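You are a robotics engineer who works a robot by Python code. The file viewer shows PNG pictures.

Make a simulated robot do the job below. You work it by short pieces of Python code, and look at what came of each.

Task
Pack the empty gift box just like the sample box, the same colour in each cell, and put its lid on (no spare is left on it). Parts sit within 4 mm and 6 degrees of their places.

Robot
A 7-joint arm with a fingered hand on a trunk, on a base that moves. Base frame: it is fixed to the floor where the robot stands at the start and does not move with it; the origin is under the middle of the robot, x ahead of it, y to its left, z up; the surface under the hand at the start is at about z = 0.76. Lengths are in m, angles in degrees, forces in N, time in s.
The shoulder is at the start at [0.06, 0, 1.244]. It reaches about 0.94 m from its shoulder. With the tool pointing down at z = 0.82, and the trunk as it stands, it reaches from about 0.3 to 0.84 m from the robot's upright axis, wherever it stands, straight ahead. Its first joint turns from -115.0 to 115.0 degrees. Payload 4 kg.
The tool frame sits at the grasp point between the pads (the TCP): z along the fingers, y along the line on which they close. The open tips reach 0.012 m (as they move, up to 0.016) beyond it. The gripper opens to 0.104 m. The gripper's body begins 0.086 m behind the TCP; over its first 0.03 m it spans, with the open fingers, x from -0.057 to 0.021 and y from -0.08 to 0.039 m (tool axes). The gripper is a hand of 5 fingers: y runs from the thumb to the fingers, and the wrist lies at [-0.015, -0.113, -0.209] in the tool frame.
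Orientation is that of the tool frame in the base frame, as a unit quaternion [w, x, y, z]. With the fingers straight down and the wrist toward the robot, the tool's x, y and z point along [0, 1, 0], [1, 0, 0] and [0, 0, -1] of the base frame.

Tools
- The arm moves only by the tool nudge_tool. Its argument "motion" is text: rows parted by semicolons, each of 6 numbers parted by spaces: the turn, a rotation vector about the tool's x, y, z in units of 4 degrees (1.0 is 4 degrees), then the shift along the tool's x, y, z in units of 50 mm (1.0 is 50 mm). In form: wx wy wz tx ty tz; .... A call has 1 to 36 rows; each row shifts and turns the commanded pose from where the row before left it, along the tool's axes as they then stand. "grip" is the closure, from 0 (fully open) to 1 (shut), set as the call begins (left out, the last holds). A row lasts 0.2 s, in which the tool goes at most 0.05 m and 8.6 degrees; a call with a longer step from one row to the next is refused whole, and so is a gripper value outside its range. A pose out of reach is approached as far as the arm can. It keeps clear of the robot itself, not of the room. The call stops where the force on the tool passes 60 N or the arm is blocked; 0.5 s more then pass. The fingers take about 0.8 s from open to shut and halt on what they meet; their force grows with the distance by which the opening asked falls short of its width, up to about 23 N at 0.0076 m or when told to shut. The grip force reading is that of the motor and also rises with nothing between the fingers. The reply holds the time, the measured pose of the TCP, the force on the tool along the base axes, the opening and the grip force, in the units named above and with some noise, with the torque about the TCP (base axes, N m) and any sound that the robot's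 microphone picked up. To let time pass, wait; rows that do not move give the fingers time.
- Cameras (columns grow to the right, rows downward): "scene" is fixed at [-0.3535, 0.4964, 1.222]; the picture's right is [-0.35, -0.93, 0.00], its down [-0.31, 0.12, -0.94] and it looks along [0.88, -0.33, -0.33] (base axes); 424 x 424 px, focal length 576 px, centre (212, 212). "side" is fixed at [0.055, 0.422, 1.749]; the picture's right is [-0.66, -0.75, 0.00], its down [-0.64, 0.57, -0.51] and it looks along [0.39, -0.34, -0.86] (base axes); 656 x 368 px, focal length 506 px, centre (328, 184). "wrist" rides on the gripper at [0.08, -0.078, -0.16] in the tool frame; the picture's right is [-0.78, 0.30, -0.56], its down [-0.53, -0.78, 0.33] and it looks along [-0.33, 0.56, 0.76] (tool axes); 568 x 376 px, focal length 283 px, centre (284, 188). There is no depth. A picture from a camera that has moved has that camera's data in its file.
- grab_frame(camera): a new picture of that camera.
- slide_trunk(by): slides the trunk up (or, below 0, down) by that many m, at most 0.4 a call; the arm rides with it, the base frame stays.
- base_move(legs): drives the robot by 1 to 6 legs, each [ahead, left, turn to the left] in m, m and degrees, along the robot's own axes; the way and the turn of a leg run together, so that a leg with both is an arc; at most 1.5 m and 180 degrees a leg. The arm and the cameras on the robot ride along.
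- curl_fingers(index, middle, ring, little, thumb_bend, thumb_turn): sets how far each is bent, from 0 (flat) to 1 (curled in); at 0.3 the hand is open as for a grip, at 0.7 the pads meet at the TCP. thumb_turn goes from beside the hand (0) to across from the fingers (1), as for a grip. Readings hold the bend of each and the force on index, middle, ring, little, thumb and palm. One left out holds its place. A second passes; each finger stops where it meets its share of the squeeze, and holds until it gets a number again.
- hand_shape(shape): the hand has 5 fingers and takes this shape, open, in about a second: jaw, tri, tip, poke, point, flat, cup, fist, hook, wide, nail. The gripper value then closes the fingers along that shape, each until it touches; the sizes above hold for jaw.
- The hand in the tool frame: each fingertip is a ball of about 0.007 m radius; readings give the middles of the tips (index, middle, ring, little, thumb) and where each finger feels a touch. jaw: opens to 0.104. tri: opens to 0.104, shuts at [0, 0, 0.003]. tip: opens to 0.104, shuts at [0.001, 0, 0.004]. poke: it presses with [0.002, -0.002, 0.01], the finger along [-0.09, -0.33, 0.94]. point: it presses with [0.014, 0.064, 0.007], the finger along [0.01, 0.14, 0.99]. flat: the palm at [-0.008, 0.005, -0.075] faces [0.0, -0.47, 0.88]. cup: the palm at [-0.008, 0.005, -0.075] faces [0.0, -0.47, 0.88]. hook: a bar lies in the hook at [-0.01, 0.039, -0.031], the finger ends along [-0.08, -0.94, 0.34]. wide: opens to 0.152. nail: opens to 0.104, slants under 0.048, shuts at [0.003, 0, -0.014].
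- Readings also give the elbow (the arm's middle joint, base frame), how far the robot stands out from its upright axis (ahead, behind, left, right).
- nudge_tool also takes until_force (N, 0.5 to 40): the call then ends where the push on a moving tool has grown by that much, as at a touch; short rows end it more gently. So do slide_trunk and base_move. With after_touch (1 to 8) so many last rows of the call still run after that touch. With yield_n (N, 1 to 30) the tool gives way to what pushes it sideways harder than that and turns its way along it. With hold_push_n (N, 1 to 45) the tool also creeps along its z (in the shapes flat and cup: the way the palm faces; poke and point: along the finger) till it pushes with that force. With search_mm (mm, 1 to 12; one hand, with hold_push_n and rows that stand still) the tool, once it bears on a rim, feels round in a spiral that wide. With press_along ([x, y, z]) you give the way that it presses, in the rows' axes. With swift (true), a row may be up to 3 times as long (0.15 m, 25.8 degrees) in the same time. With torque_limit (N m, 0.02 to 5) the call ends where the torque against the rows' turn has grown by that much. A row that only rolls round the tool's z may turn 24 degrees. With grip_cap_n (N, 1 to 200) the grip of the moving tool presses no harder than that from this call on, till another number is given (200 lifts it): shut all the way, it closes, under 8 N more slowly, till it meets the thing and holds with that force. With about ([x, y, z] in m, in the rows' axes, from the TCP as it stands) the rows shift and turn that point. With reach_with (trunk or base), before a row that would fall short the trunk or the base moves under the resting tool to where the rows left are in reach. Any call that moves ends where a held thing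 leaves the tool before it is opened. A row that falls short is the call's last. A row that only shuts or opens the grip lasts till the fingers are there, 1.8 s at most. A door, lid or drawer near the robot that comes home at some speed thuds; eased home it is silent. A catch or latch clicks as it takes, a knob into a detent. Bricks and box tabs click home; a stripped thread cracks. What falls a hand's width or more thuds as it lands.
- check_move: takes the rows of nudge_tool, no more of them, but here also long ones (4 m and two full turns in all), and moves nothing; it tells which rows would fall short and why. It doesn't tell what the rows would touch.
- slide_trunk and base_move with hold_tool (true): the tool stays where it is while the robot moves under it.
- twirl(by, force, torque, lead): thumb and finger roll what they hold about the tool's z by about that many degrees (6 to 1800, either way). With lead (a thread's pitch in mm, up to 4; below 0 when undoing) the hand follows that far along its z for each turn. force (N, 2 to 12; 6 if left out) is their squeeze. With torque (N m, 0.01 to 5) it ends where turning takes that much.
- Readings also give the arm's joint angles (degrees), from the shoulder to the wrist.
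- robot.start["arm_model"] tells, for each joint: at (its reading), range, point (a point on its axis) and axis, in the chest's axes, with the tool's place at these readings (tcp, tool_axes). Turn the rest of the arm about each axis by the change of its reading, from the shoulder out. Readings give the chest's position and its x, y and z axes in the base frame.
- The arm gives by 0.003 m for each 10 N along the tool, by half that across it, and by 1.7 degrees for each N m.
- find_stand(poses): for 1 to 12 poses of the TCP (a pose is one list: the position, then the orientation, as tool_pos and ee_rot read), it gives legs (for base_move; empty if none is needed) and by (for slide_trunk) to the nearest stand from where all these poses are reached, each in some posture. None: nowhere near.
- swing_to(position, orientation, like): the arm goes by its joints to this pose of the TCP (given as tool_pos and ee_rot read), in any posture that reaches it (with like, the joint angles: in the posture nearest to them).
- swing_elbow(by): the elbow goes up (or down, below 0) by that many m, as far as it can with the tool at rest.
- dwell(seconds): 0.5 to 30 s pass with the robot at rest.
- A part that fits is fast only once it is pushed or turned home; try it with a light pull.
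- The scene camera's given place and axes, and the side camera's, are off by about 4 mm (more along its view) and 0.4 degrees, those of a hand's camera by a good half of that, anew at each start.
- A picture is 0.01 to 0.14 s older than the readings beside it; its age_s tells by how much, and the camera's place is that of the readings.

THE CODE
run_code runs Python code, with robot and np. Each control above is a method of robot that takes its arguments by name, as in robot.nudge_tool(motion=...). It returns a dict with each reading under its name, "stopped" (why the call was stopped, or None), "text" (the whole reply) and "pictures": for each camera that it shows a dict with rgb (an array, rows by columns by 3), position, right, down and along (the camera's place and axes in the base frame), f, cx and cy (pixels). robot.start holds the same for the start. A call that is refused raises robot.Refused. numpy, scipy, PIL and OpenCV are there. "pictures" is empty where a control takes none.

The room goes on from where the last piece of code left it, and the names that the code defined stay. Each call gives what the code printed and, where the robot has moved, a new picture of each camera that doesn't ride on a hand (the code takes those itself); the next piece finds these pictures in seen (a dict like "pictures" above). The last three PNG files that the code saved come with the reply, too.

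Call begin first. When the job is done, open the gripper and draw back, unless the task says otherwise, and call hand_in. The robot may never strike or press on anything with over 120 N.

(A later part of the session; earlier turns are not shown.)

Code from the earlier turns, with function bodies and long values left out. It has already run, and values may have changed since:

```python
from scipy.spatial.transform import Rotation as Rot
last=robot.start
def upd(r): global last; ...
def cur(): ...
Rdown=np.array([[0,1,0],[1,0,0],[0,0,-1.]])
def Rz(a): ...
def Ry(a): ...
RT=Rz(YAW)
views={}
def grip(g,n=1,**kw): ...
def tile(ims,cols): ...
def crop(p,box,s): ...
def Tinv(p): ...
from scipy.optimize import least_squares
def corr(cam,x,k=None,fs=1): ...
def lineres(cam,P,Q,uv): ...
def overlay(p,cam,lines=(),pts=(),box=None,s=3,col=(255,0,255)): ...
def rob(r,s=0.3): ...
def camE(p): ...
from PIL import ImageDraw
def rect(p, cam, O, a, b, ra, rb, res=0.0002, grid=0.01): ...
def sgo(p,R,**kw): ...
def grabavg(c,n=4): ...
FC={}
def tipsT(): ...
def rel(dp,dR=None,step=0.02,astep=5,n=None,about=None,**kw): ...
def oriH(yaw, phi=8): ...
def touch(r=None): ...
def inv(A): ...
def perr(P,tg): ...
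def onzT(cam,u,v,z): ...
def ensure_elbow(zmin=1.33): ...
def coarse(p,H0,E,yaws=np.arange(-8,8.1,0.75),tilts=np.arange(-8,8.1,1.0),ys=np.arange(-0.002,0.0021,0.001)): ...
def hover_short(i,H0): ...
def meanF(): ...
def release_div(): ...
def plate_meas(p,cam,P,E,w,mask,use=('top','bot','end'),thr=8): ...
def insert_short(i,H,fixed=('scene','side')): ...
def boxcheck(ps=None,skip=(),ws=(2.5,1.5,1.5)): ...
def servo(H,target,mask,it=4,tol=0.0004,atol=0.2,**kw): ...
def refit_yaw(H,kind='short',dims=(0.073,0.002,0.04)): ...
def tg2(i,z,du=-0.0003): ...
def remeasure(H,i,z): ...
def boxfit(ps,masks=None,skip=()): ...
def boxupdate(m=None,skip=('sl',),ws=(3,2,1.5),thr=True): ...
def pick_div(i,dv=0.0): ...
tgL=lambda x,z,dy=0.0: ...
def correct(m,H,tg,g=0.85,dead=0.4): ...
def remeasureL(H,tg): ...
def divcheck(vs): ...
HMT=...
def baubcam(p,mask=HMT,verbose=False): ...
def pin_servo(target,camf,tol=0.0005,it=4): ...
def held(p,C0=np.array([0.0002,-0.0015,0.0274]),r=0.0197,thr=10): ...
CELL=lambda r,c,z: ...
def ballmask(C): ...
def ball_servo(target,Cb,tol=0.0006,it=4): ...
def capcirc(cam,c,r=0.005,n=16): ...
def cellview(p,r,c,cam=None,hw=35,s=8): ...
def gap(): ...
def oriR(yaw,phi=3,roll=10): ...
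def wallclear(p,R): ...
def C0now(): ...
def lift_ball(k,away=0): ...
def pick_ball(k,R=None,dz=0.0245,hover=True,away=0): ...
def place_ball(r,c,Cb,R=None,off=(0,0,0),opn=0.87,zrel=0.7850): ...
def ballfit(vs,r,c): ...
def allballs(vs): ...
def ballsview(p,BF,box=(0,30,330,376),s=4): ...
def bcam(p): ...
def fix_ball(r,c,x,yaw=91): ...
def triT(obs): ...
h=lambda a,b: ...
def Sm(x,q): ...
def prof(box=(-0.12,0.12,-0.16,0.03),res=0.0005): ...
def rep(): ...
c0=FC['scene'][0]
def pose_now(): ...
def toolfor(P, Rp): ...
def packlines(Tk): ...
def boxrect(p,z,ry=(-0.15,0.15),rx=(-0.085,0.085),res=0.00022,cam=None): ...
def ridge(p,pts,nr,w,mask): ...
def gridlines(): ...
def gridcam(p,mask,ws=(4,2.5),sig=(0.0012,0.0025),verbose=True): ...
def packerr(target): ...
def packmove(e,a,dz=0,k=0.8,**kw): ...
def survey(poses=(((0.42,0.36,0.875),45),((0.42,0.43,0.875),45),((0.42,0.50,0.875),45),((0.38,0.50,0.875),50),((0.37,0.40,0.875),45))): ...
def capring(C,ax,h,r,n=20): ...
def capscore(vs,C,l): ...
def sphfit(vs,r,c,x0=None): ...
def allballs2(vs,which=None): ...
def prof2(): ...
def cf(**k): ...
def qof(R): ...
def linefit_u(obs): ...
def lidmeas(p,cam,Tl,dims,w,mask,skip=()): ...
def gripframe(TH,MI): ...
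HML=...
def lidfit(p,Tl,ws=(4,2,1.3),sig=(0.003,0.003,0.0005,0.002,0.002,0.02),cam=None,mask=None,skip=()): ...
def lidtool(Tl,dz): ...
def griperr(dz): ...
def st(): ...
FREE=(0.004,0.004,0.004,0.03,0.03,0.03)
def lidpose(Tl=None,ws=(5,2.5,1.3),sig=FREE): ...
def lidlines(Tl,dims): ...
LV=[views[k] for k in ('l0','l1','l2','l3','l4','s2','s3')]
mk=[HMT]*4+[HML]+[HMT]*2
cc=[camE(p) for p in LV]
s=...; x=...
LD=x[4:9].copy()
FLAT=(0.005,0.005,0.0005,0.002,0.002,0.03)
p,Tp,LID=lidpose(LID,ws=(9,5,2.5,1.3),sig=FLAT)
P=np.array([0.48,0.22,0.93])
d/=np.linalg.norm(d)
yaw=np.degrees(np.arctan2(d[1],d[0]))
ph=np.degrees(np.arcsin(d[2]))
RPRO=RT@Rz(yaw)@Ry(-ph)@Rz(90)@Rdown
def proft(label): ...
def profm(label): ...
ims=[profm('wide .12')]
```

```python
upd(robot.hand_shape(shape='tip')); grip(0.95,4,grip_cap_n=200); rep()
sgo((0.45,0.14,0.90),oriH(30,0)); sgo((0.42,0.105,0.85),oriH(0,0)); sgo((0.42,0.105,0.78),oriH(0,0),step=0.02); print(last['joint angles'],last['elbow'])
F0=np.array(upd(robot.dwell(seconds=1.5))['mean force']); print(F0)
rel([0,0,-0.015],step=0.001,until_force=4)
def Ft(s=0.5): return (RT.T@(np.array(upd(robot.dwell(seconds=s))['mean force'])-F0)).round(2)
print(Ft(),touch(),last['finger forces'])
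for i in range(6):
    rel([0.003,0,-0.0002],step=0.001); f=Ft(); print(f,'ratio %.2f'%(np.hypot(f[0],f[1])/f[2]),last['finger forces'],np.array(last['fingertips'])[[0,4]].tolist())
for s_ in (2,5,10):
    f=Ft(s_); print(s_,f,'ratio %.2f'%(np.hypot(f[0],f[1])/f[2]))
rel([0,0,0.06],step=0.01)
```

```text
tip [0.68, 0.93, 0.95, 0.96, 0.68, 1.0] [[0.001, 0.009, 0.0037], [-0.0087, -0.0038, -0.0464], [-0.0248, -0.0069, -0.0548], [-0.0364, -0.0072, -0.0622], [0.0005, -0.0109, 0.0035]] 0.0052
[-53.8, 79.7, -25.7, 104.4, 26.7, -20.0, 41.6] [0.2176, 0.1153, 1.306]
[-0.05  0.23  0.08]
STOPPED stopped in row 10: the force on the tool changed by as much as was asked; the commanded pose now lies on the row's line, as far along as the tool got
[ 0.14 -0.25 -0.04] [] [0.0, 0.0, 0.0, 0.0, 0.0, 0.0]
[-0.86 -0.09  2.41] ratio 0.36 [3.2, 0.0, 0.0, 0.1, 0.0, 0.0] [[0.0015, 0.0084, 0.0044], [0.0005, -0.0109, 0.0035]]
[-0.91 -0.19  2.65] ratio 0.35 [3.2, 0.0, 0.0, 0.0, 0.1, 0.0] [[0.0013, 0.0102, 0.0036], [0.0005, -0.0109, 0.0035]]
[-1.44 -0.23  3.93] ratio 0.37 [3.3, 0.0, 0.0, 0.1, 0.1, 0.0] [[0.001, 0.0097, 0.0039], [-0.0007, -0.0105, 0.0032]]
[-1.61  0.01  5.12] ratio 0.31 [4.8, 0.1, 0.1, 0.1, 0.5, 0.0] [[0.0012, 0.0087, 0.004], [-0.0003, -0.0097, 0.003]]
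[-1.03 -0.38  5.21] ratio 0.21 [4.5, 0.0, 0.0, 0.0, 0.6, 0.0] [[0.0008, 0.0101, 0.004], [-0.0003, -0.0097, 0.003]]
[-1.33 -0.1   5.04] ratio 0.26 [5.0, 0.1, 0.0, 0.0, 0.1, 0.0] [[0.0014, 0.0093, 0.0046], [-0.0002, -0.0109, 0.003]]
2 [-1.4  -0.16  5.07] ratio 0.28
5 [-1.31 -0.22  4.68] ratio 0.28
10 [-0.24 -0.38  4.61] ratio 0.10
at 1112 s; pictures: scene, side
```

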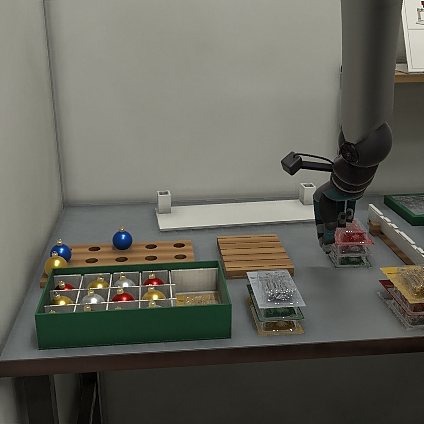

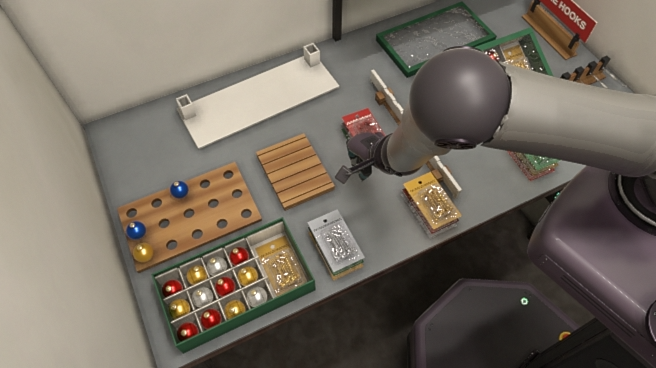

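```python
sgo((0.37,0.115,0.85),oriH(0,0))
upd(robot.hand_shape(shape='wide')); grip(0.0,3); rep()
sgo((0.37,0.115,0.775),oriH(0,6),step=0.02); print(last['joint angles'],last['elbow'],tipsT() if False else '')
F0=np.array(upd(robot.dwell(seconds=1.5))['mean force']); print(F0)
rel([0,0,-0.018],step=0.001,until_force=3)
print(Ft(),touch(),last['finger forces'])
for i in range(7):
    rel([0.0025,0,-0.0003 if i<3 else 0],step=0.001); f=Ft(); print(f,'ratio %.2f'%(np.hypot(f[0],f[1])/f[2]),last['finger forces'],touch())
    if f[2]>9: break
for s_ in (2,4):
    f=Ft(s_); print(s_,f,'ratio %.2f'%(np.hypot(f[0],f[1])/f[2]))
rel([0,0,0.07],step=0.01)
```

```text
wide [0.14, 0.16, 0.13, 0.0, 0.0, 1.0] [[0.0059, 0.0818, -0.0136], [-0.0113, 0.0825, -0.0132], [-0.0278, 0.0828, -0.0169], [-0.0461, 0.0787, -0.0384], [-0.0002, -0.0845, -0.0145]] 0.1519
[-69.3, 84.5, -27.5, 108.7, 41.1, -24.0, 44.0] [0.1365, 0.1622, 1.2764] 
[-0.16 -0.09  0.16]
STOPPED stopped in row 18: the force on the tool changed by as much as was asked; the commanded pose now lies on the row's line, as far along as the tool got
[0.67 0.48 1.09] ['touch: [-, -, -, -, [-0.0006, -0.0846, -0.0095]]'] [0.0, 0.0, 0.0, 0.0, 2.1, 0.1]
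[-0.85  0.18  2.15] ratio 0.40 [0.0, 0.0, 0.0, 0.0, 2.7, 0.0] ['touch: [-, -, -, -, [-0.0001, -0.0836, -0.009]]']
[-0.33 -0.16  1.24] ratio 0.30 [0.0, 0.0, 0.0, 0.1, 1.5, 0.1] ['touch: [-, -, -, -, [-0.0008, -0.0845, -0.0088]]']
[-0.72 -0.    1.57] ratio 0.46 [0.1, 0.1, 0.0, 0.1, 1.8, 0.1] ['touch: [-, -, -, -, [-0.0002, -0.0847, -0.0103]]']
[-0.85  0.32  2.05] ratio 0.44 [0.0, 0.0, 0.0, 0.1, 2.1, 0.1] ['touch: [-, -, -, -, [0.0003, -0.0847, -0.0107]]']
[-0.85  0.26  1.82] ratio 0.49 [0.0, 0.0, 0.0, 0.0, 2.4, 0.1] ['touch: [-, -, -, -, [-0.0001, -0.0852, -0.0102]]']
[-1.61  0.51  2.04] ratio 0.83 [0.0, 0.0, 0.1, 0.0, 2.4, 0.1] ['touch: [-, -, -, -, [0.0007, -0.085, -0.0106]]']
[-0.69  0.19  2.1 ] ratio 0.34 [0.0, 0.0, 0.0, 0.1, 2.3, 0.0] ['touch: [-, -, -, -, [0.0005, -0.0845, -0.0094]]']
2 [-1.15  0.28  2.64] ratio 0.45
4 [-0.57  0.23  2.15] ratio 0.29
at 1141 s; pictures: scene, side
```

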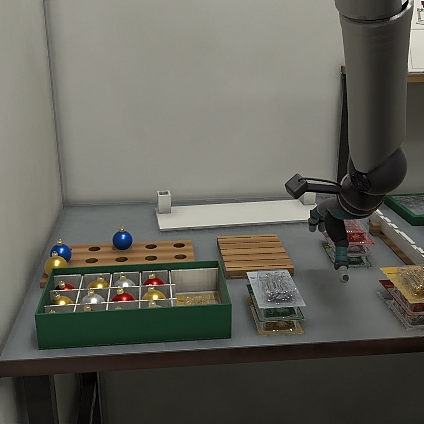

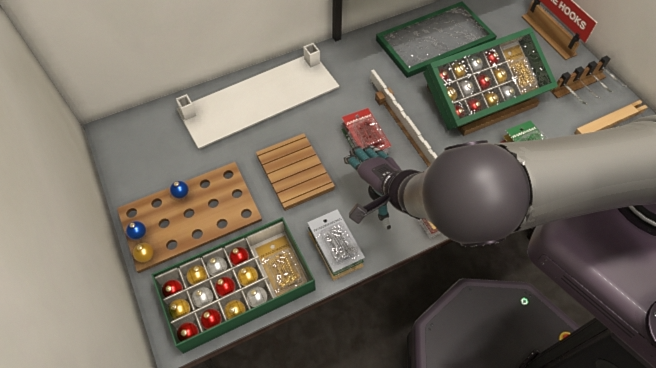

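```python
sgo((0.42,0.115,0.90),oriH(0,0)); sgo((0.60,0.12,0.89),oriH(2,0)); sgo((0.725,0.12,0.84),oriH(2,0)); ensure_elbow(1.33)
grip(0.11,4,grip_cap_n=200); rep()
for i in range(2): cf(index=0,middle=0.02,ring=0,little=0)
sgo((0.725,-0.1,0.84),oriH(2,0),step=0.035); sgo((0.74,-0.30,0.825),oriH(2,0),step=0.035); print(last['joint angles'],last['elbow'])
p,Tp,LID=lidpose(LID,sig=FLAT); print(LID[0])
TH=np.array(last['fingertips'][4]); MI=np.array([-0.011,0.1005,-0.0145]); GF=gripframe(TH,MI)
def lidfit(p,Tl,ws=(4,2,1.3),sig=FLAT,cam=None,mask=None,skip=(),verbose=True):
    cam=cam or p['cam']; x=np.zeros(6); mask=HML if mask is None else mask
    pose=lambda x:(Tl[0]+Tl[1]@x[:3],Tl[1]@Rot.from_rotvec(x[3:]).as_matrix())
    for w in ws:
        M=lidmeas(p,cam,pose(x),LD,w,mask,skip)
        def f(x):
            L=lidlines(pose(x),LD); return np.concatenate([rob(lineres(cam,L[j][0],L[j][1],uv))/1.5 for j,uv in M]+[x/np.array(sig)])
        s=least_squares(f,x,x_scale='jac'); x=s.x
    p['lm']=M
    if verbose: print('  lidfit',(x[:3]*1000).round(2),np.degrees(x[3:]).round(2),'res %.2f'%(1.5*np.median(np.abs(s.fun))),len(s.fun))
    return pose(x)
Pt,Rt=lidtool(LID,0.02); sgo(Pt,RT@Rt,step=0.01)
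p,e,a=griperr(0.02); packmove(e,a,-0.014,step=0.003,until_force=2)
p,e,a=griperr(0.006); F0=np.array(upd(robot.dwell(seconds=1.5))['mean force']); print(F0); rep()
```

```text
wide [0.21, 0.21, 0.19, 0.13, 0.0, 1.0] [[0.0055, 0.074, -0.0088], [-0.0114, 0.0757, -0.0062], [-0.0268, 0.075, -0.0103], [-0.0433, 0.0688, -0.0281], [0.0002, -0.0743, -0.0066]] 0.1356
{'index': 0, 'middle': 0.02, 'ring': 0, 'little': 0}
fingers [0.0, 0.1, 0.02, 0.04, 0.11, 1.0] [[0.0122, 0.0965, -0.025], [-0.0102, 0.0918, -0.0102], [-0.0326, 0.095, -0.0214], [-0.052, 0.0728, -0.0323], [0.0001, -0.0749, -0.0072]] 0.1577
{'index': 0, 'middle': 0.02, 'ring': 0, 'little': 0}
fingers [0.0, 0.02, 0.0, 0.0, 0.11, 1.0] [[0.0122, 0.0965, -0.025], [-0.0099, 0.1037, -0.0155], [-0.0339, 0.0977, -0.0242], [-0.0537, 0.0787, -0.0376], [0.0001, -0.0749, -0.0072]] 0.1577
[48.8, 88.6, 37.5, 53.3, -59.2, 14.4, 10.5] [0.2472, -0.4277, 1.2526]
  lidfit [-0.91 -0.67  0.19] [-0.01 -0.   -0.05] res 0.11 491
[ 0.7685 -0.3063  0.7813]
  lidfit [-0.61  0.3  -1.09] [-0.07  0.1   0.09] res 0.13 363
grip err [ 0.72  0.28 -0.48] [-0.22  0.07 -0.11] tips [[83.7, 23.0, 30.0], [91.8, 1.3, 20.3], [87.7, -22.9, 29.2], [70.5, -43.8, 43.5], [-87.2, 0.4, 19.6]] [0.0, 0.0, 0.0, 0.1, 0.1, 0.1] []
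  lidfit [ 0.14  0.78 -0.78] [-0.07  0.07  0.01] res 0.14 349
grip err [0.57 0.23 0.12] [-0.15  0.04 -0.13] tips [[83.6, 22.9, 16.7], [91.7, 1.3, 6.9], [87.5, -23.0, 15.9], [70.4, -43.9, 30.1], [-87.4, 0.4, 6.2]] [0.0, 0.0, 0.0, 0.0, 0.1, 0.0] []
[-0.1  -0.02 -0.05]
fingers [0.0, 0.02, 0.0, 0.0, 0.11, 1.0] [[0.0122, 0.0965, -0.025], [-0.0099, 0.1037, -0.0155], [-0.0339, 0.0977, -0.0242], [-0.0537, 0.0787, -0.0376], [0.0001, -0.0749, -0.0072]] 0.1577
at 1162 s; pictures: scene, side
```

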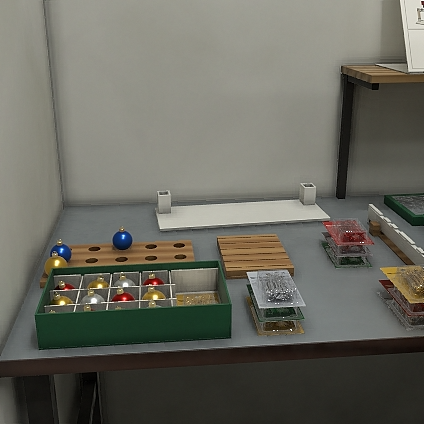

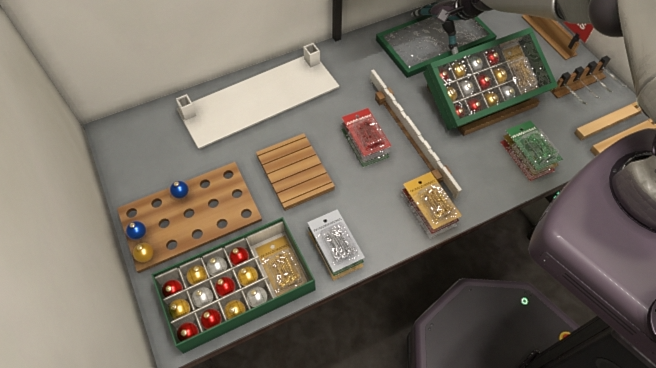

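```python
LID=(np.r_[LID[0][:2],0.7807],Rz(np.degrees(np.arctan2(LID[1][1,0],LID[1][0,0]))))
rel([-0.0012,0,-0.007],step=0.001,until_force=1.2); p,e,a=griperr(0); st()
upd(robot.nudge_tool(motion='0 0 0 0 0 0',grip_cap_n=7))
for m in (0.06,0.10):
    upd(robot.curl_fingers(middle=m)); st()
p,e,a=griperr(0); print(Ft(1))
sc0=grabavg('scene',4)
for dz in (0.0015,0.0015,0.002):
    rel([0,0,dz],step=0.0007); print(Ft(1)); st()
p,Tp,Tl=lidpose(LID,sig=FREE); print(Tl[0])
sc=grabavg('scene',4); tile([crop(sc0,(370,180,424,240),10),crop(sc,(370,180,424,240),10)],2).save('b.png')
overlay(p,p['cam'],[v[:2] for v in lidlines(Tl,LD).values()],pts=np.concatenate([uv for k,uv in p['lm']]),box=(0,0,400,376),s=2.5).save('a.png')
```

```text
STOPPED stopped in row 8: the force on the tool changed by as much as was asked; the commanded pose now lies on the row's line, as far along as the tool got
  lidfit [-0.18  1.16  0.04] [-0.03 -0.    0.  ] res 0.12 341
grip err [-1.47 -0.17  1.13] [-0.26  0.09 -0.11] tips [[81.5, 22.7, 11.6], [89.6, 1.0, 1.8], [85.5, -23.3, 10.8], [68.4, -44.1, 25.1], [-91.0, 0.3, 2.2]] [0.0, 0.1, 0.0, 0.0, 0.3, 0.2] ['touch: [-, -, -, -, [-0.0007, -0.0659, -0.007]]']
  ff [0.0, 0.1, 0.0, 0.0, 0.3, 0.2] ['touch: [-, -, -, -, [-0.0007, -0.0659, -0.007]]'] F [-0.21, 0.08, 0.21] tips [[-0.0099, 0.1037, -0.0155], [0.0005, -0.0765, -0.008]]
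  ff [0.1, 1.0, 0.1, 0.0, 0.9, 0.0] ['touch: [-, [-0.01, 0.0938, -0.0141], -, -, [-0.0005, -0.067, -0.0066]]'] F [0.51, 0.03, 0.82] tips [[-0.0103, 0.1004, -0.0145], [0.0005, -0.0765, -0.008]]
  ff [0.0, 1.8, 0.1, 0.1, 1.3, 0.0] ['touch: [-, [-0.01, 0.0929, -0.0146], -, -, [-0.0014, -0.0679, -0.0068]]'] F [0.67, -0.44, 1.39] tips [[-0.0111, 0.0997, -0.0131], [0.0004, -0.0757, -0.0083]]
  lidfit [-2.39  1.09  0.03] [-0.03 -0.   -0.09] res 0.11 345
grip err [0.91 0.22 1.45] [-0.21  0.05 -0.  ] tips [[83.9, 23.1, 12.0], [88.0, 0.0, -0.0], [87.9, -22.8, 11.2], [70.8, -43.7, 25.4], [-87.8, 0.4, 2.7]] [0.0, 1.8, 0.0, 0.1, 1.4, 0.0] ['touch: [-, [-0.0094, 0.0923, -0.0135], -, -, [-0.0009, -0.0673, -0.0072]]']
[ 0.88 -0.    1.94]
[0.14 0.06 1.04]
  ff [0.0, 1.3, 0.0, 0.1, 0.9, 0.0] ['touch: [-, [-0.0108, 0.0914, -0.0134], -, -, [-0.001, -0.0688, -0.0055]]'] F [0.05, 0.0, 0.99] tips [[-0.0107, 0.0979, -0.0121], [0.0004, -0.0757, -0.0083]]
[0.18 0.22 0.38]
  ff [0.0, 0.8, 0.1, 0.1, 0.7, 0.1] ['touch: [-, [-0.0092, 0.0906, -0.0127], -, -, [-0.0014, -0.069, -0.0044]]'] F [0.13, 0.14, 0.33] tips [[-0.011, 0.0963, -0.0123], [0.0006, -0.0764, -0.0082]]
[0.04 0.26 0.85]
  ff [0.0, 0.9, 0.0, 0.0, 0.8, 0.1] ['touch: [-, [-0.0106, 0.0883, -0.0094], -, -, [0.0002, -0.072, -0.002]]'] F [0.01, 0.22, 0.8] tips [[-0.0113, 0.0947, -0.0098], [0.0, -0.0754, -0.0082]]
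  lidfit [-0.    0.11 -0.56] [-0.35  0.19 -0.  ] res 0.10 169
[ 0.7685 -0.3062  0.7801]
at 1175 s; pictures: scene, side, b.png, a.png
```

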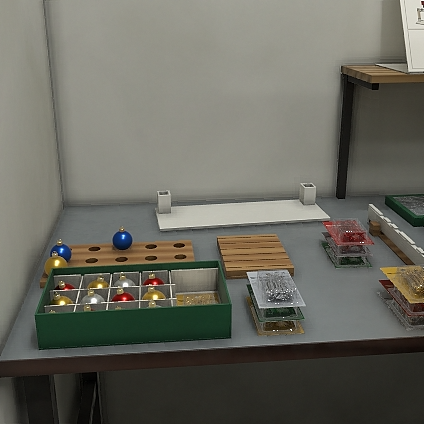

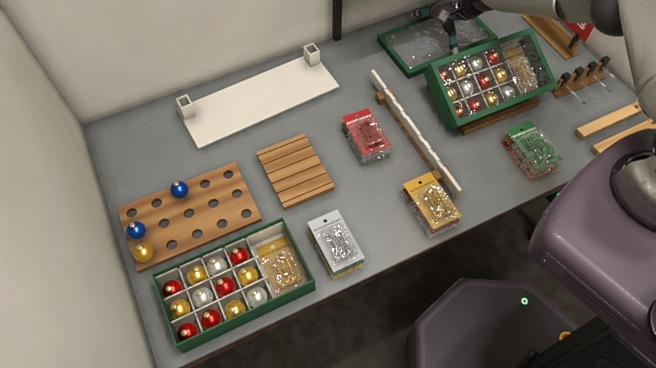

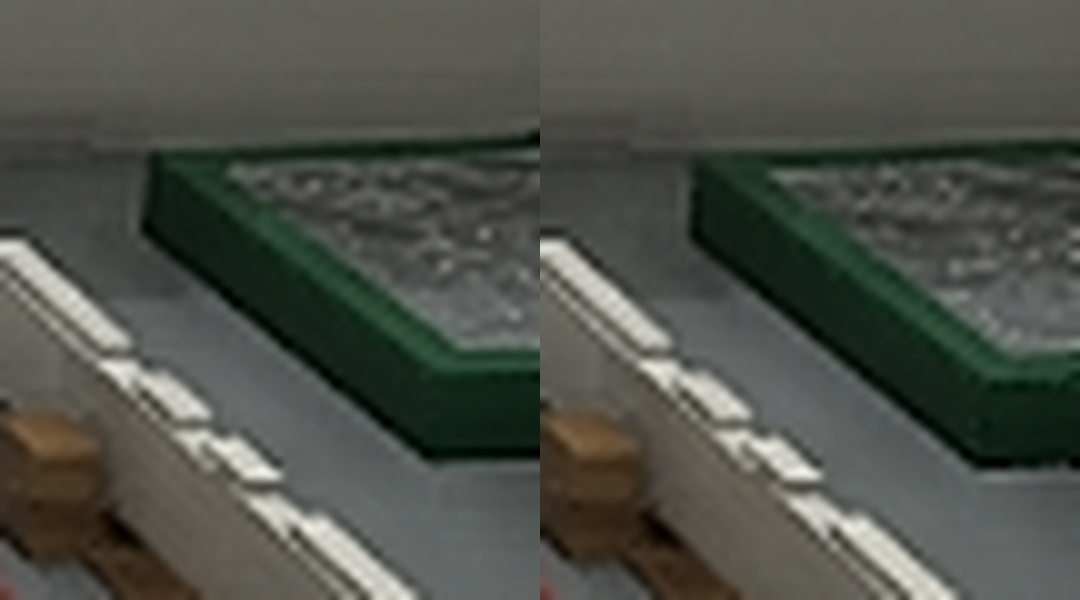

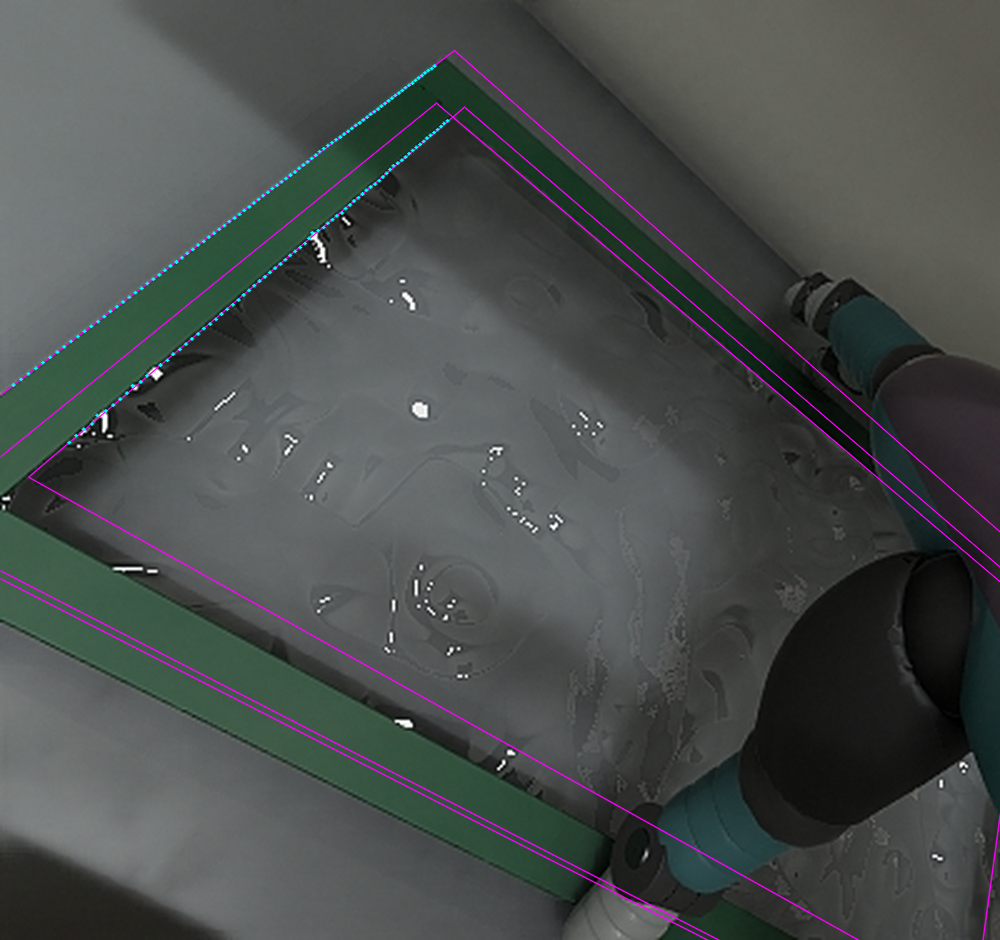

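```python
upd(robot.nudge_tool(motion='0 0 0 0 0 0',grip_cap_n=200))
rel([0,0,0.02],step=0.005)
upd(robot.hand_shape(shape='wide')); grip(0.125,4); rep()
for i in range(2): cf(index=0,middle=0.0,ring=0,little=0)
p,Tp,LID=lidpose(LID,ws=(12,6,2.5,1.3),sig=FLAT); LID=(np.r_[LID[0][:2],0.7807],Rz(np.degrees(np.arctan2(LID[1][1,0],LID[1][0,0])))); print(LID[0])
TH=np.array(last['fingertips'][4])+[0,-0.001,-0.0005]; MI=np.array([-0.011,0.102,-0.015]); GF=gripframe(TH,MI)
Pt,Rt=lidtool(LID,0.008); sgo(Pt,RT@Rt,step=0.005)
p,e,a=griperr(0.008); F0=np.array(upd(robot.dwell(seconds=2))['mean force']); print(F0)
packmove(e+[0.001,0,0],a,-0.011,step=0.001,until_force=2.5); p,e,a=griperr(-0.002); print(Ft(1)); st()
```

```text
STOPPED stopped in row 3: the held thing left the tool; the commanded pose is now the measured one
wide [0.21, 0.22, 0.2, 0.13, 0.0, 1.0] [[0.0075, 0.0749, -0.0069], [-0.0114, 0.0727, -0.006], [-0.0277, 0.0741, -0.0093], [-0.0431, 0.0699, -0.0301], [-0.001, -0.0738, -0.0062]] 0.1327
{'index': 0, 'middle': 0.0, 'ring': 0, 'little': 0}
fingers [0.0, 0.09, 0.02, 0.0, 0.14, 1.0] [[0.0122, 0.0966, -0.0257], [-0.0111, 0.0943, -0.0104], [-0.0335, 0.0959, -0.0233], [-0.0529, 0.0763, -0.0376], [0.0007, -0.0746, -0.0069]] 0.1569
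{'index': 0, 'middle': 0.0, 'ring': 0, 'little': 0}
fingers [0.0, 0.01, 0.0, 0.0, 0.14, 1.0] [[0.0122, 0.0966, -0.0257], [-0.0119, 0.1047, -0.0179], [-0.0333, 0.0973, -0.0242], [-0.0529, 0.0763, -0.0376], [0.0007, -0.0746, -0.0069]] 0.1569
  lidfit [-0.   -0.86 -0.07] [-0.01  0.   -0.2 ] res 0.11 156
[ 0.7685 -0.3071  0.7807]
  lidfit [ 0.    0.55 -0.03] [-0.01  0.   -0.07] res 0.10 160
grip err [ 0.26 -0.89  1.24] [-0.12 -0.05 -0.06] tips [[82.9, 21.8, 20.2], [93.4, -0.7, 13.1], [86.4, -23.5, 18.7], [67.3, -44.4, 32.9], [-88.0, -0.5, 8.2]] [0.0, 0.0, 0.1, 0.0, 0.6, 0.0] ['touch: [-, -, -, -, [0.0012, -0.0735, -0.0001]]']
[0.09 0.4  0.62]
STOPPED stopped in row 6: the force on the tool changed by as much as was asked; the commanded pose now lies on the row's line, as far along as the tool got
  lidfit [-0.   -0.13 -0.1 ] [-0.02  0.   -0.06] res 0.12 161
grip err [ 0.1  -0.6   9.15] [-0.2   0.21 -0.05] tips [[82.8, 22.2, 17.7], [93.2, -0.4, 10.6], [86.3, -23.2, 16.2], [67.3, -44.1, 30.6], [-88.2, -0.7, 7.1]] [0.0, 0.0, 0.0, 0.1, 1.7, 0.1] ['touch: [-, -, -, -, [-0.0006, -0.0757, -0.0012]]']
[ 0.67 -0.19  0.63]
  ff [0.0, 0.1, 0.1, 0.0, 1.6, 0.1] ['touch: [-, -, -, -, [-0.0002, -0.0746, -0.0017]]'] F [0.68, 0.04, 1.25] tips [[-0.011, 0.1059, -0.019], [0.0005, -0.0748, -0.0071]]
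at 1189 s; pictures: scene, side
```

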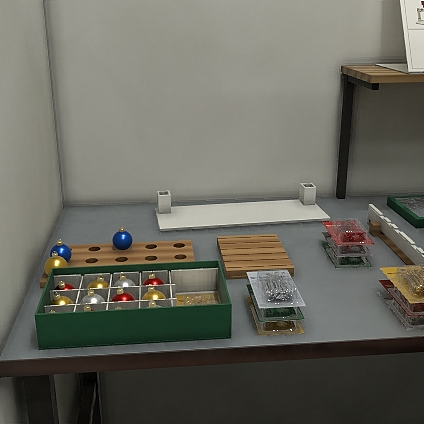

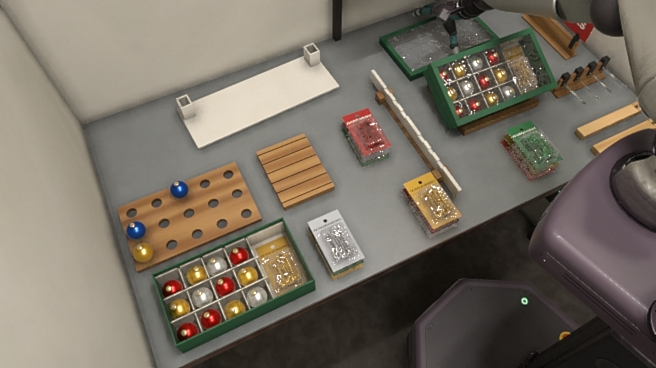

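```python
rel([0,0,0.022],step=0.005)
p,Tp=pose_now()
def lidfind(p,Tl,rng=0.02):
    best=None
    for du in np.arange(-rng,rng+1e-6,0.002):
        M=lidmeas(p,p['cam'],(Tl[0]+[du,0,0],Tl[1]),LD,3,HML); n=sum(len(uv) for k,uv in M if k[0][1]=='u')
        if best is None or n>best[0]: best=(n,du)
    print('find',best); return lidfit(p,(Tl[0]+[best[1],0,0],Tl[1]),(4,2.5,1.3),FLAT)
def flat(Tl): return (np.r_[Tl[0][:2],0.7807],Rz(np.degrees(np.arctan2(Tl[1][1,0],Tl[1][0,0]))))
LID=flat(lidfind(p,LID)); print(LID[0],np.degrees(np.arctan2(LID[1][1,0],LID[1][0,0])))
def lidshow(p,Tl,name='a.png',s=2.5): overlay(p,p['cam'],[v[:2] for v in lidlines(Tl,LD).values()],pts=np.concatenate([uv for k,uv in p['lm']]),box=(0,0,400,376),s=s).save(name)
lidshow(p,LID)
```

```text
find (280, np.float64(-0.016000000000000004))
  lidfit [0.97 0.08 0.41] [-0.01  0.02  0.04] res 0.15 447
[ 0.7534 -0.307   0.7807] 1.8632161870258255
at 1191 s; pictures: scene, side, a.png
```

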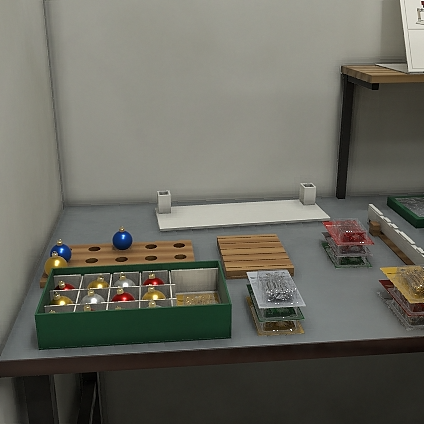

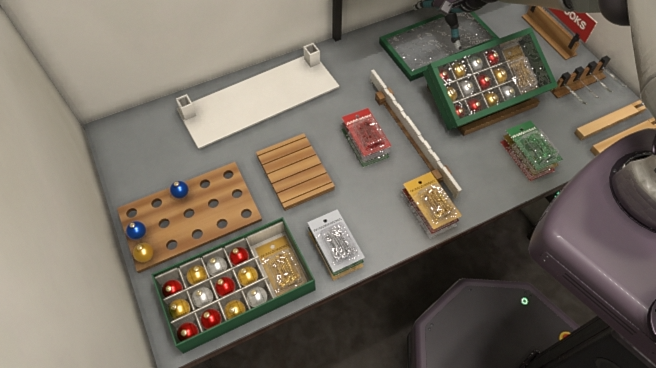

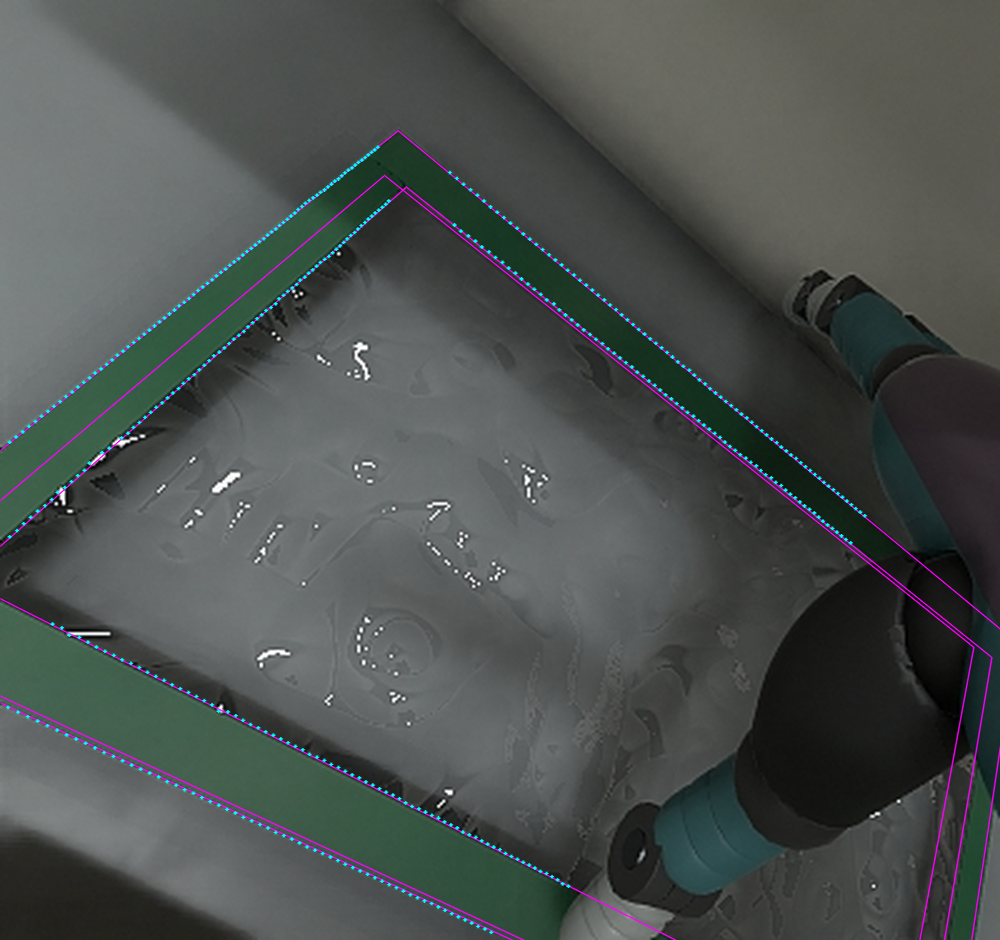

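```python
F0=np.array(upd(robot.dwell(seconds=2))['mean force']); print(F0)
Pt,Rt=lidtool(LID,0.009); sgo(Pt+[0,0,0.01],RT@Rt,step=0.008); sgo(Pt,RT@Rt,step=0.005)
p,e,a=griperr(0.009)
packmove(e+[0.001,0,0],a,-0.012,step=0.001,until_force=2.5); p,e,a=griperr(-0.002); print(Ft(1)); st()
assert e[2]<0.003
upd(robot.nudge_tool(motion='0 0 0 0 0 0',grip_cap_n=14))
for m in (0.15,0.3):
    upd(robot.curl_fingers(middle=m)); st()
p,e,a=griperr(0); print(Ft(1)); st()
```

```text
[ 0.19  0.08 -0.04]
  lidfit [-0.09 -0.46  0.58] [ 0.01 -0.04 -0.02] res 0.12 343
grip err [-1.22  1.08 -0.38] [ 0.43 -0.    0.42] tips [[81.3, 24.4, 19.8], [91.9, 2.0, 12.5], [85.2, -20.9, 17.8], [66.3, -42.1, 31.9], [-89.4, 0.3, 8.3]] [0.0, 0.0, 0.1, 0.1, 0.0, 0.1] []
STOPPED stopped in row 12: the force on the tool changed by as much as was asked; the commanded pose now lies on the row's line, as far along as the tool got
  lidfit [ 1.12 -0.82  0.71] [ 0.03 -0.06  0.01] res 0.12 333
grip err [-2.75 -0.49  1.76] [ 0.    0.26 -0.06] tips [[79.9, 22.3, 10.4], [90.4, -0.3, 3.2], [83.5, -23.1, 8.7], [64.5, -44.0, 23.0], [-91.4, -0.6, 0.9]] [0.1, 0.0, 0.0, 0.0, 0.9, 0.1] ['touch: [-, -, -, -, [0.0003, -0.0642, -0.0093]]']
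[-0.63  0.16  0.7 ]
  ff [0.0, 0.0, 0.0, 0.1, 0.9, 0.0] ['touch: [-, -, -, -, [0.0001, -0.0647, -0.0093]]'] F [-0.37, 0.4, 0.66] tips [[-0.011, 0.1059, -0.019], [0.0004, -0.0752, -0.0081]]
  ff [0.1, 3.5, 0.1, 0.0, 2.2, 0.0] ['touch: [-, [-0.0115, 0.093, -0.0141], -, -, [-0.0008, -0.0679, -0.0079]]'] F [0.59, 0.14, 2.14] tips [[-0.0114, 0.0995, -0.0131], [-0.0004, -0.0756, -0.0086]]
  ff [0.0, 3.8, 0.1, 0.1, 3.0, 0.0] ['touch: [-, [-0.0113, 0.0917, -0.014], -, -, [-0.0002, -0.0676, -0.0082]]'] F [0.49, -0.2, 3.34] tips [[-0.0115, 0.0988, -0.012], [0.0007, -0.0779, -0.0079]]
  lidfit [-2.77 -0.98  0.01] [-0.04  0.01 -0.32] res 0.12 346
grip err [ 1.53 -0.1   1.12] [ 0.02 -0.17  0.14] tips [[84.1, 22.9, 12.3], [87.3, -0.6, -1.5], [86.9, -22.0, 10.8], [68.7, -43.5, 24.9], [-89.8, -0.5, 1.5]] [0.0, 3.9, 0.0, 0.0, 3.1, 0.0] ['touch: [-, [-0.0116, 0.0907, -0.0137], -, -, [0.0004, -0.068, -0.0074]]']
[-0.05 -0.21  3.75]
  ff [0.0, 3.9, 0.1, 0.1, 3.0, 0.0] ['touch: [-, [-0.0108, 0.0913, -0.0131], -, -, [-0.0004, -0.0678, -0.0088]]'] F [0.08, -0.11, 3.71] tips [[-0.0115, 0.0988, -0.012], [0.0007, -0.0779, -0.0079]]
at 1204 s; pictures: scene, side
```

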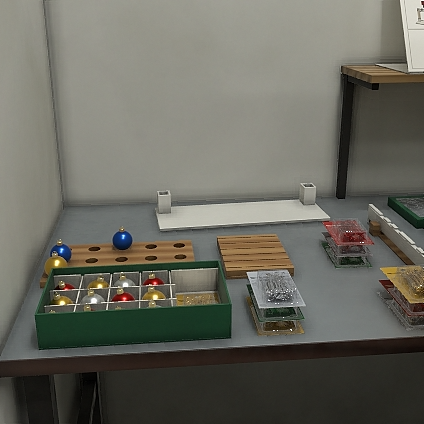

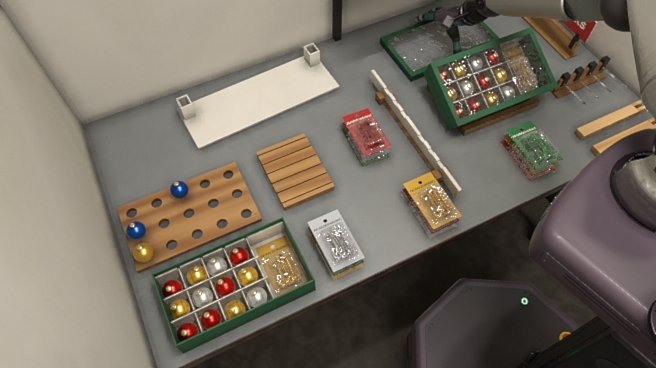

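```python
for i in range(7):
    rel([0,0,0.001],step=0.0005); w=RT.T@(np.array(last['wrist_force'])-F0); f=Ft(0.6); p,Tp=pose_now()
    print(i,'z %.4f'%Tp[0][2],w.round(1),f,last['finger forces'][1],last['finger forces'][4],touch(),np.array(last['fingertips'])[[1,4]].tolist())
    if last['finger forces'][4]<0.3: break
sc=grabavg('scene',4); crop(sc,(370,180,424,240),10).save('b.png')
Tl=lidfind(p,LID); lidshow(p,Tl)
```

```text
0 z 0.7714 [ 0.2 -0.3  3.4] [ 0.32 -0.59  3.51] 4.0 2.5 ['touch: [-, [-0.0109, 0.0923, -0.0138], -, -, [0.0005, -0.0678, -0.007]]'] [[-0.0115, 0.0988, -0.012], [0.0013, -0.0763, -0.0081]]
1 z 0.7725 [-0.4 -0.1  2.1] [ 0.66 -0.07  2.71] 3.6 2.2 ['touch: [-, [-0.0111, 0.0921, -0.0133], -, -, [0.0, -0.0676, -0.006]]'] [[-0.0111, 0.0981, -0.0117], [0.0013, -0.0763, -0.0081]]
2 z 0.7726 [ 0.4 -0.5  1.9] [ 0.7  -1.03  2.04] 3.2 2.2 ['touch: [-, [-0.0105, 0.0912, -0.0124], -, -, [0.0006, -0.0691, -0.0064]]'] [[-0.0116, 0.0977, -0.011], [0.0013, -0.0763, -0.0081]]
3 z 0.7731 [-0.2 -0.8  2.1] [0.4  0.02 2.12] 3.0 2.1 ['touch: [-, [-0.0108, 0.0914, -0.0123], -, -, [0.0007, -0.0691, -0.0045]]'] [[-0.0116, 0.0977, -0.011], [0.0013, -0.0763, -0.0081]]
4 z 0.7765 [ 0.2 -0.4  1.4] [ 0.12 -0.15  1.77] 3.5 2.4 ['touch: [-, [-0.011, 0.0894, -0.0105], -, -, [0.0002, -0.0707, -0.0021]]'] [[-0.011, 0.0966, -0.0086], [0.0011, -0.0755, -0.0069]]
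5 z 0.7755 [-0.3  0.1  2.5] [ 0.51 -0.17  1.98] 3.2 2.1 ['touch: [-, [-0.0106, 0.0894, -0.0099], -, -, [0.0008, -0.0708, -0.0021]]'] [[-0.0104, 0.0953, -0.0087], [0.0011, -0.0755, -0.0069]]
6 z 0.7771 [ 0.8 -0.9  1.4] [ 0.71 -0.11  2.08] 2.6 1.9 ['touch: [-, [-0.011, 0.0882, -0.0084], -, -, [0.0003, -0.0713, -0.0018]]'] [[-0.011, 0.0947, -0.0076], [0.0011, -0.0755, -0.0069]]
find (187, np.float64(-0.006000000000000012))
  lidfit [ 0.59 -0.89  0.27] [-0.02 -0.01 -0.2 ] res 0.12 357
at 1216 s; pictures: scene, side, b.png, a.png
```

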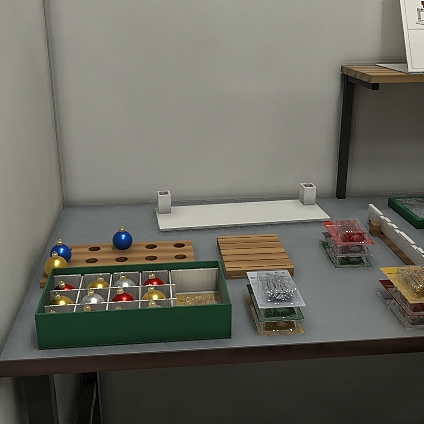

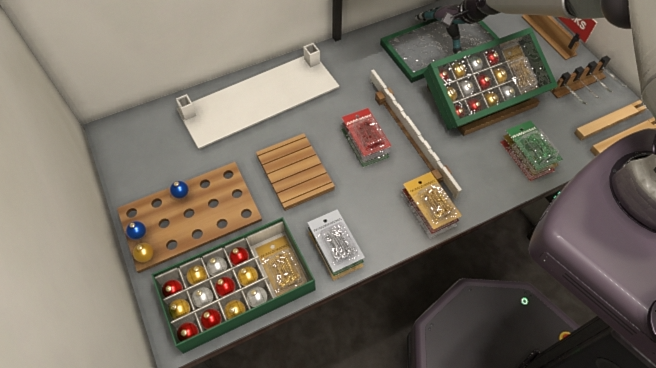

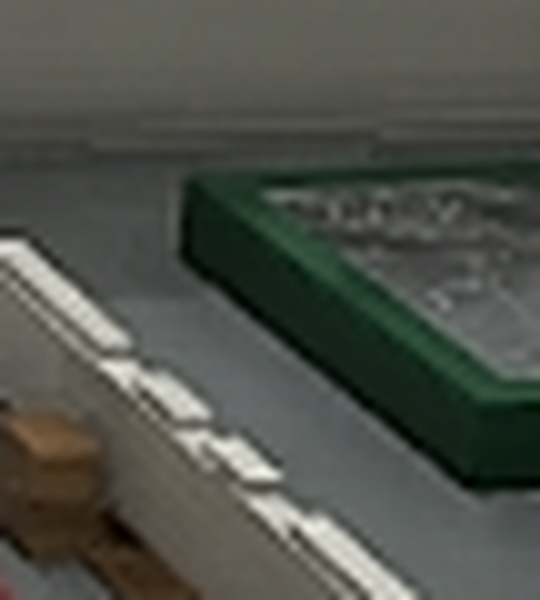

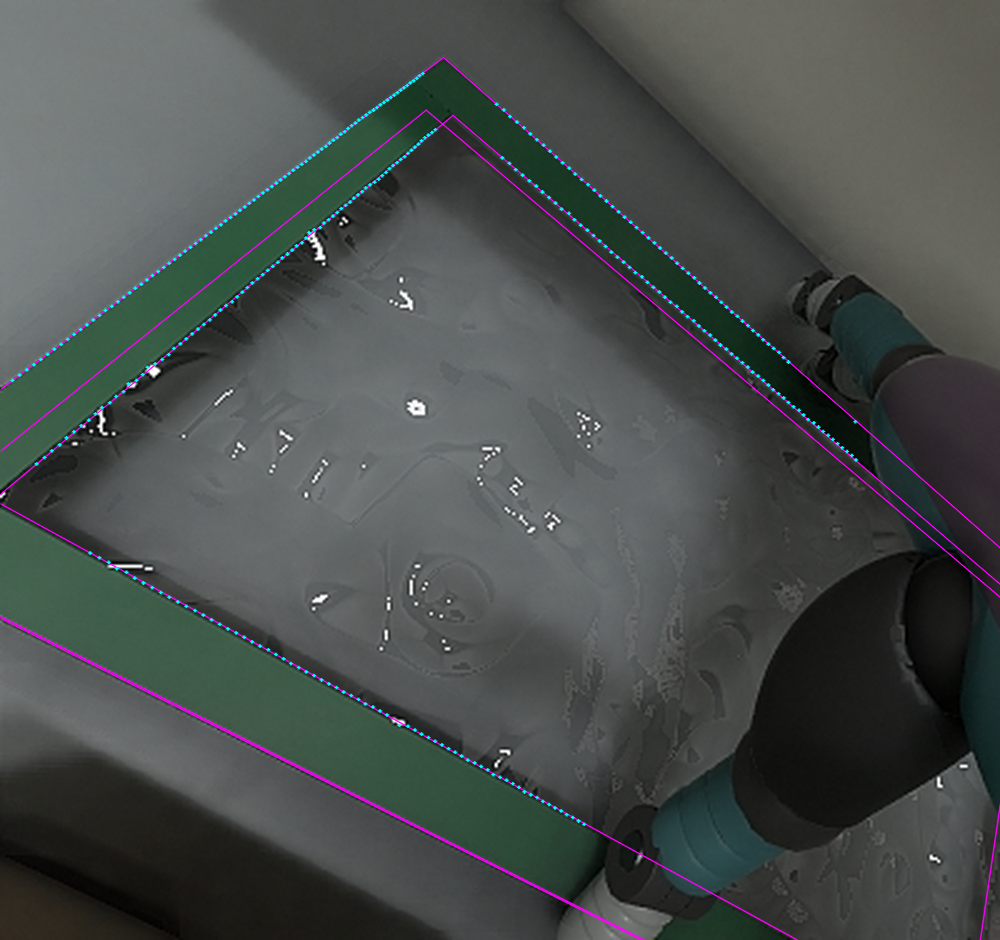

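```python
upd(robot.nudge_tool(motion='0 0 0 0 0 0',grip_cap_n=200))
for i in range(3): upd(robot.curl_fingers(middle=0))
st()
for i in range(3):
    p0=Tinv(cur()[0])
    if p0[2]<0.815: rel([0,0,0.82-p0[2]],step=0.006)
p,Tp=pose_now(); LID=flat(lidfind(p,LID)); print(LID[0],Tp[0])
upd(robot.hand_shape(shape='tip')); grip(0.87,3)
sgo((0.73,-0.25,0.835),oriH(2,0),step=0.03); sgo((0.725,0.12,0.84),oriH(2,0),step=0.035); sgo((0.55,0.22,0.91),oriH(30,0))
mv=RT@np.array([0,0.17,0]); upd(robot.base_move(legs=[[float(mv[0]),float(mv[1]),0.0]])); print(last['stopped'],last['robot x, y, heading'],Tinv(cur()[0]))
sgo((0.45,0.37,0.90),oriH(45,3)); ensure_elbow(1.36)
vs=survey(); BF=allballs2(vs); ballsview(vs[4],BF,s=3.2).save('a.png')
```

```text
  ff [0.0, 0.1, 0.0, 0.0, 1.7, 0.0] ['touch: [-, -, -, -, [0.0002, -0.0763, -0.0018]]'] F [0.65, -0.16, 1.5] tips [[-0.0119, 0.1057, -0.0184], [0.0002, -0.0759, -0.0076]]
find (298, np.float64(-0.010000000000000009))
  lidfit [-0.65 -0.7   0.24] [-0.01  0.02 -0.2 ] res 0.15 446
[ 0.7428 -0.3078  0.7807] [ 0.7387 -0.3033  0.8187]
None [-0.0033, 0.004, -0.1] [0.5488 0.3885 0.9107]
  gridcam [ 0.68 -0.07 -0.66] [-0.07 -0.01 -0.06] res 0.17 560
  gridcam [ 0.55 -0.16 -0.91] [-0.01  0.05 -0.11] res 0.21 538
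  gridcam [ 0.26  0.53 -1.67] [ 0.    0.04 -0.1 ] res 0.23 398
  gridcam [ 0.45 -0.36 -0.39] [ 0.05  0.06 -0.12] res 0.23 348
  gridcam [ 0.45  0.58 -0.63] [ 0.02  0.06 -0.06] res 0.19 425
0 0 off [-3.8  2.7 -0.2] |4.6| lean [-12.8   7.3] |14.7| score 7.7
0 1 off [ 3.5 -2.4  0. ] |4.2| lean [  4.4 -11.7] |12.5| score 6.3
0 2 off [3.4 3.4 0.1] |4.8| lean [7.4 5.5] |9.1| score 5.9
0 3 off [ 2.4  2.6 -0.1] |3.5| lean [10.8  6.8] |12.7| score 7.4
1 0 off [0.3 2.7 0.8] |2.7| lean [-2.4 10.9] |11.1| score 6.7
1 1 off [2.9 2.8 0.2] |4.1| lean [2.3 2.8] |3.6| score 6.3
1 2 off [ 2.8  3.2 -0.3] |4.3| lean [10.3 11.2] |15.1| score 7.2
1 3 off [3.1 2.7 0.3] |4.1| lean [9.  9.3] |12.8| score 6.1
2 0 off [-2.4  2.8 -0.1] |3.7| lean [-13.6   7.1] |15.2| score 7.6
2 1 off [ 2.5  2.6 -0.5] |3.6| lean [5.2 7.4] |9.1| score 7.3
2 2 off [-2.3  3.1  0.2] |3.9| lean [-13.4 -13.1] |18.4| score 7.6
2 3 off [3.4 2.8 0.2] |4.4| lean [5.  6.5] |8.2| score 7.0
at 1242 s; pictures: scene, side, a.png
```

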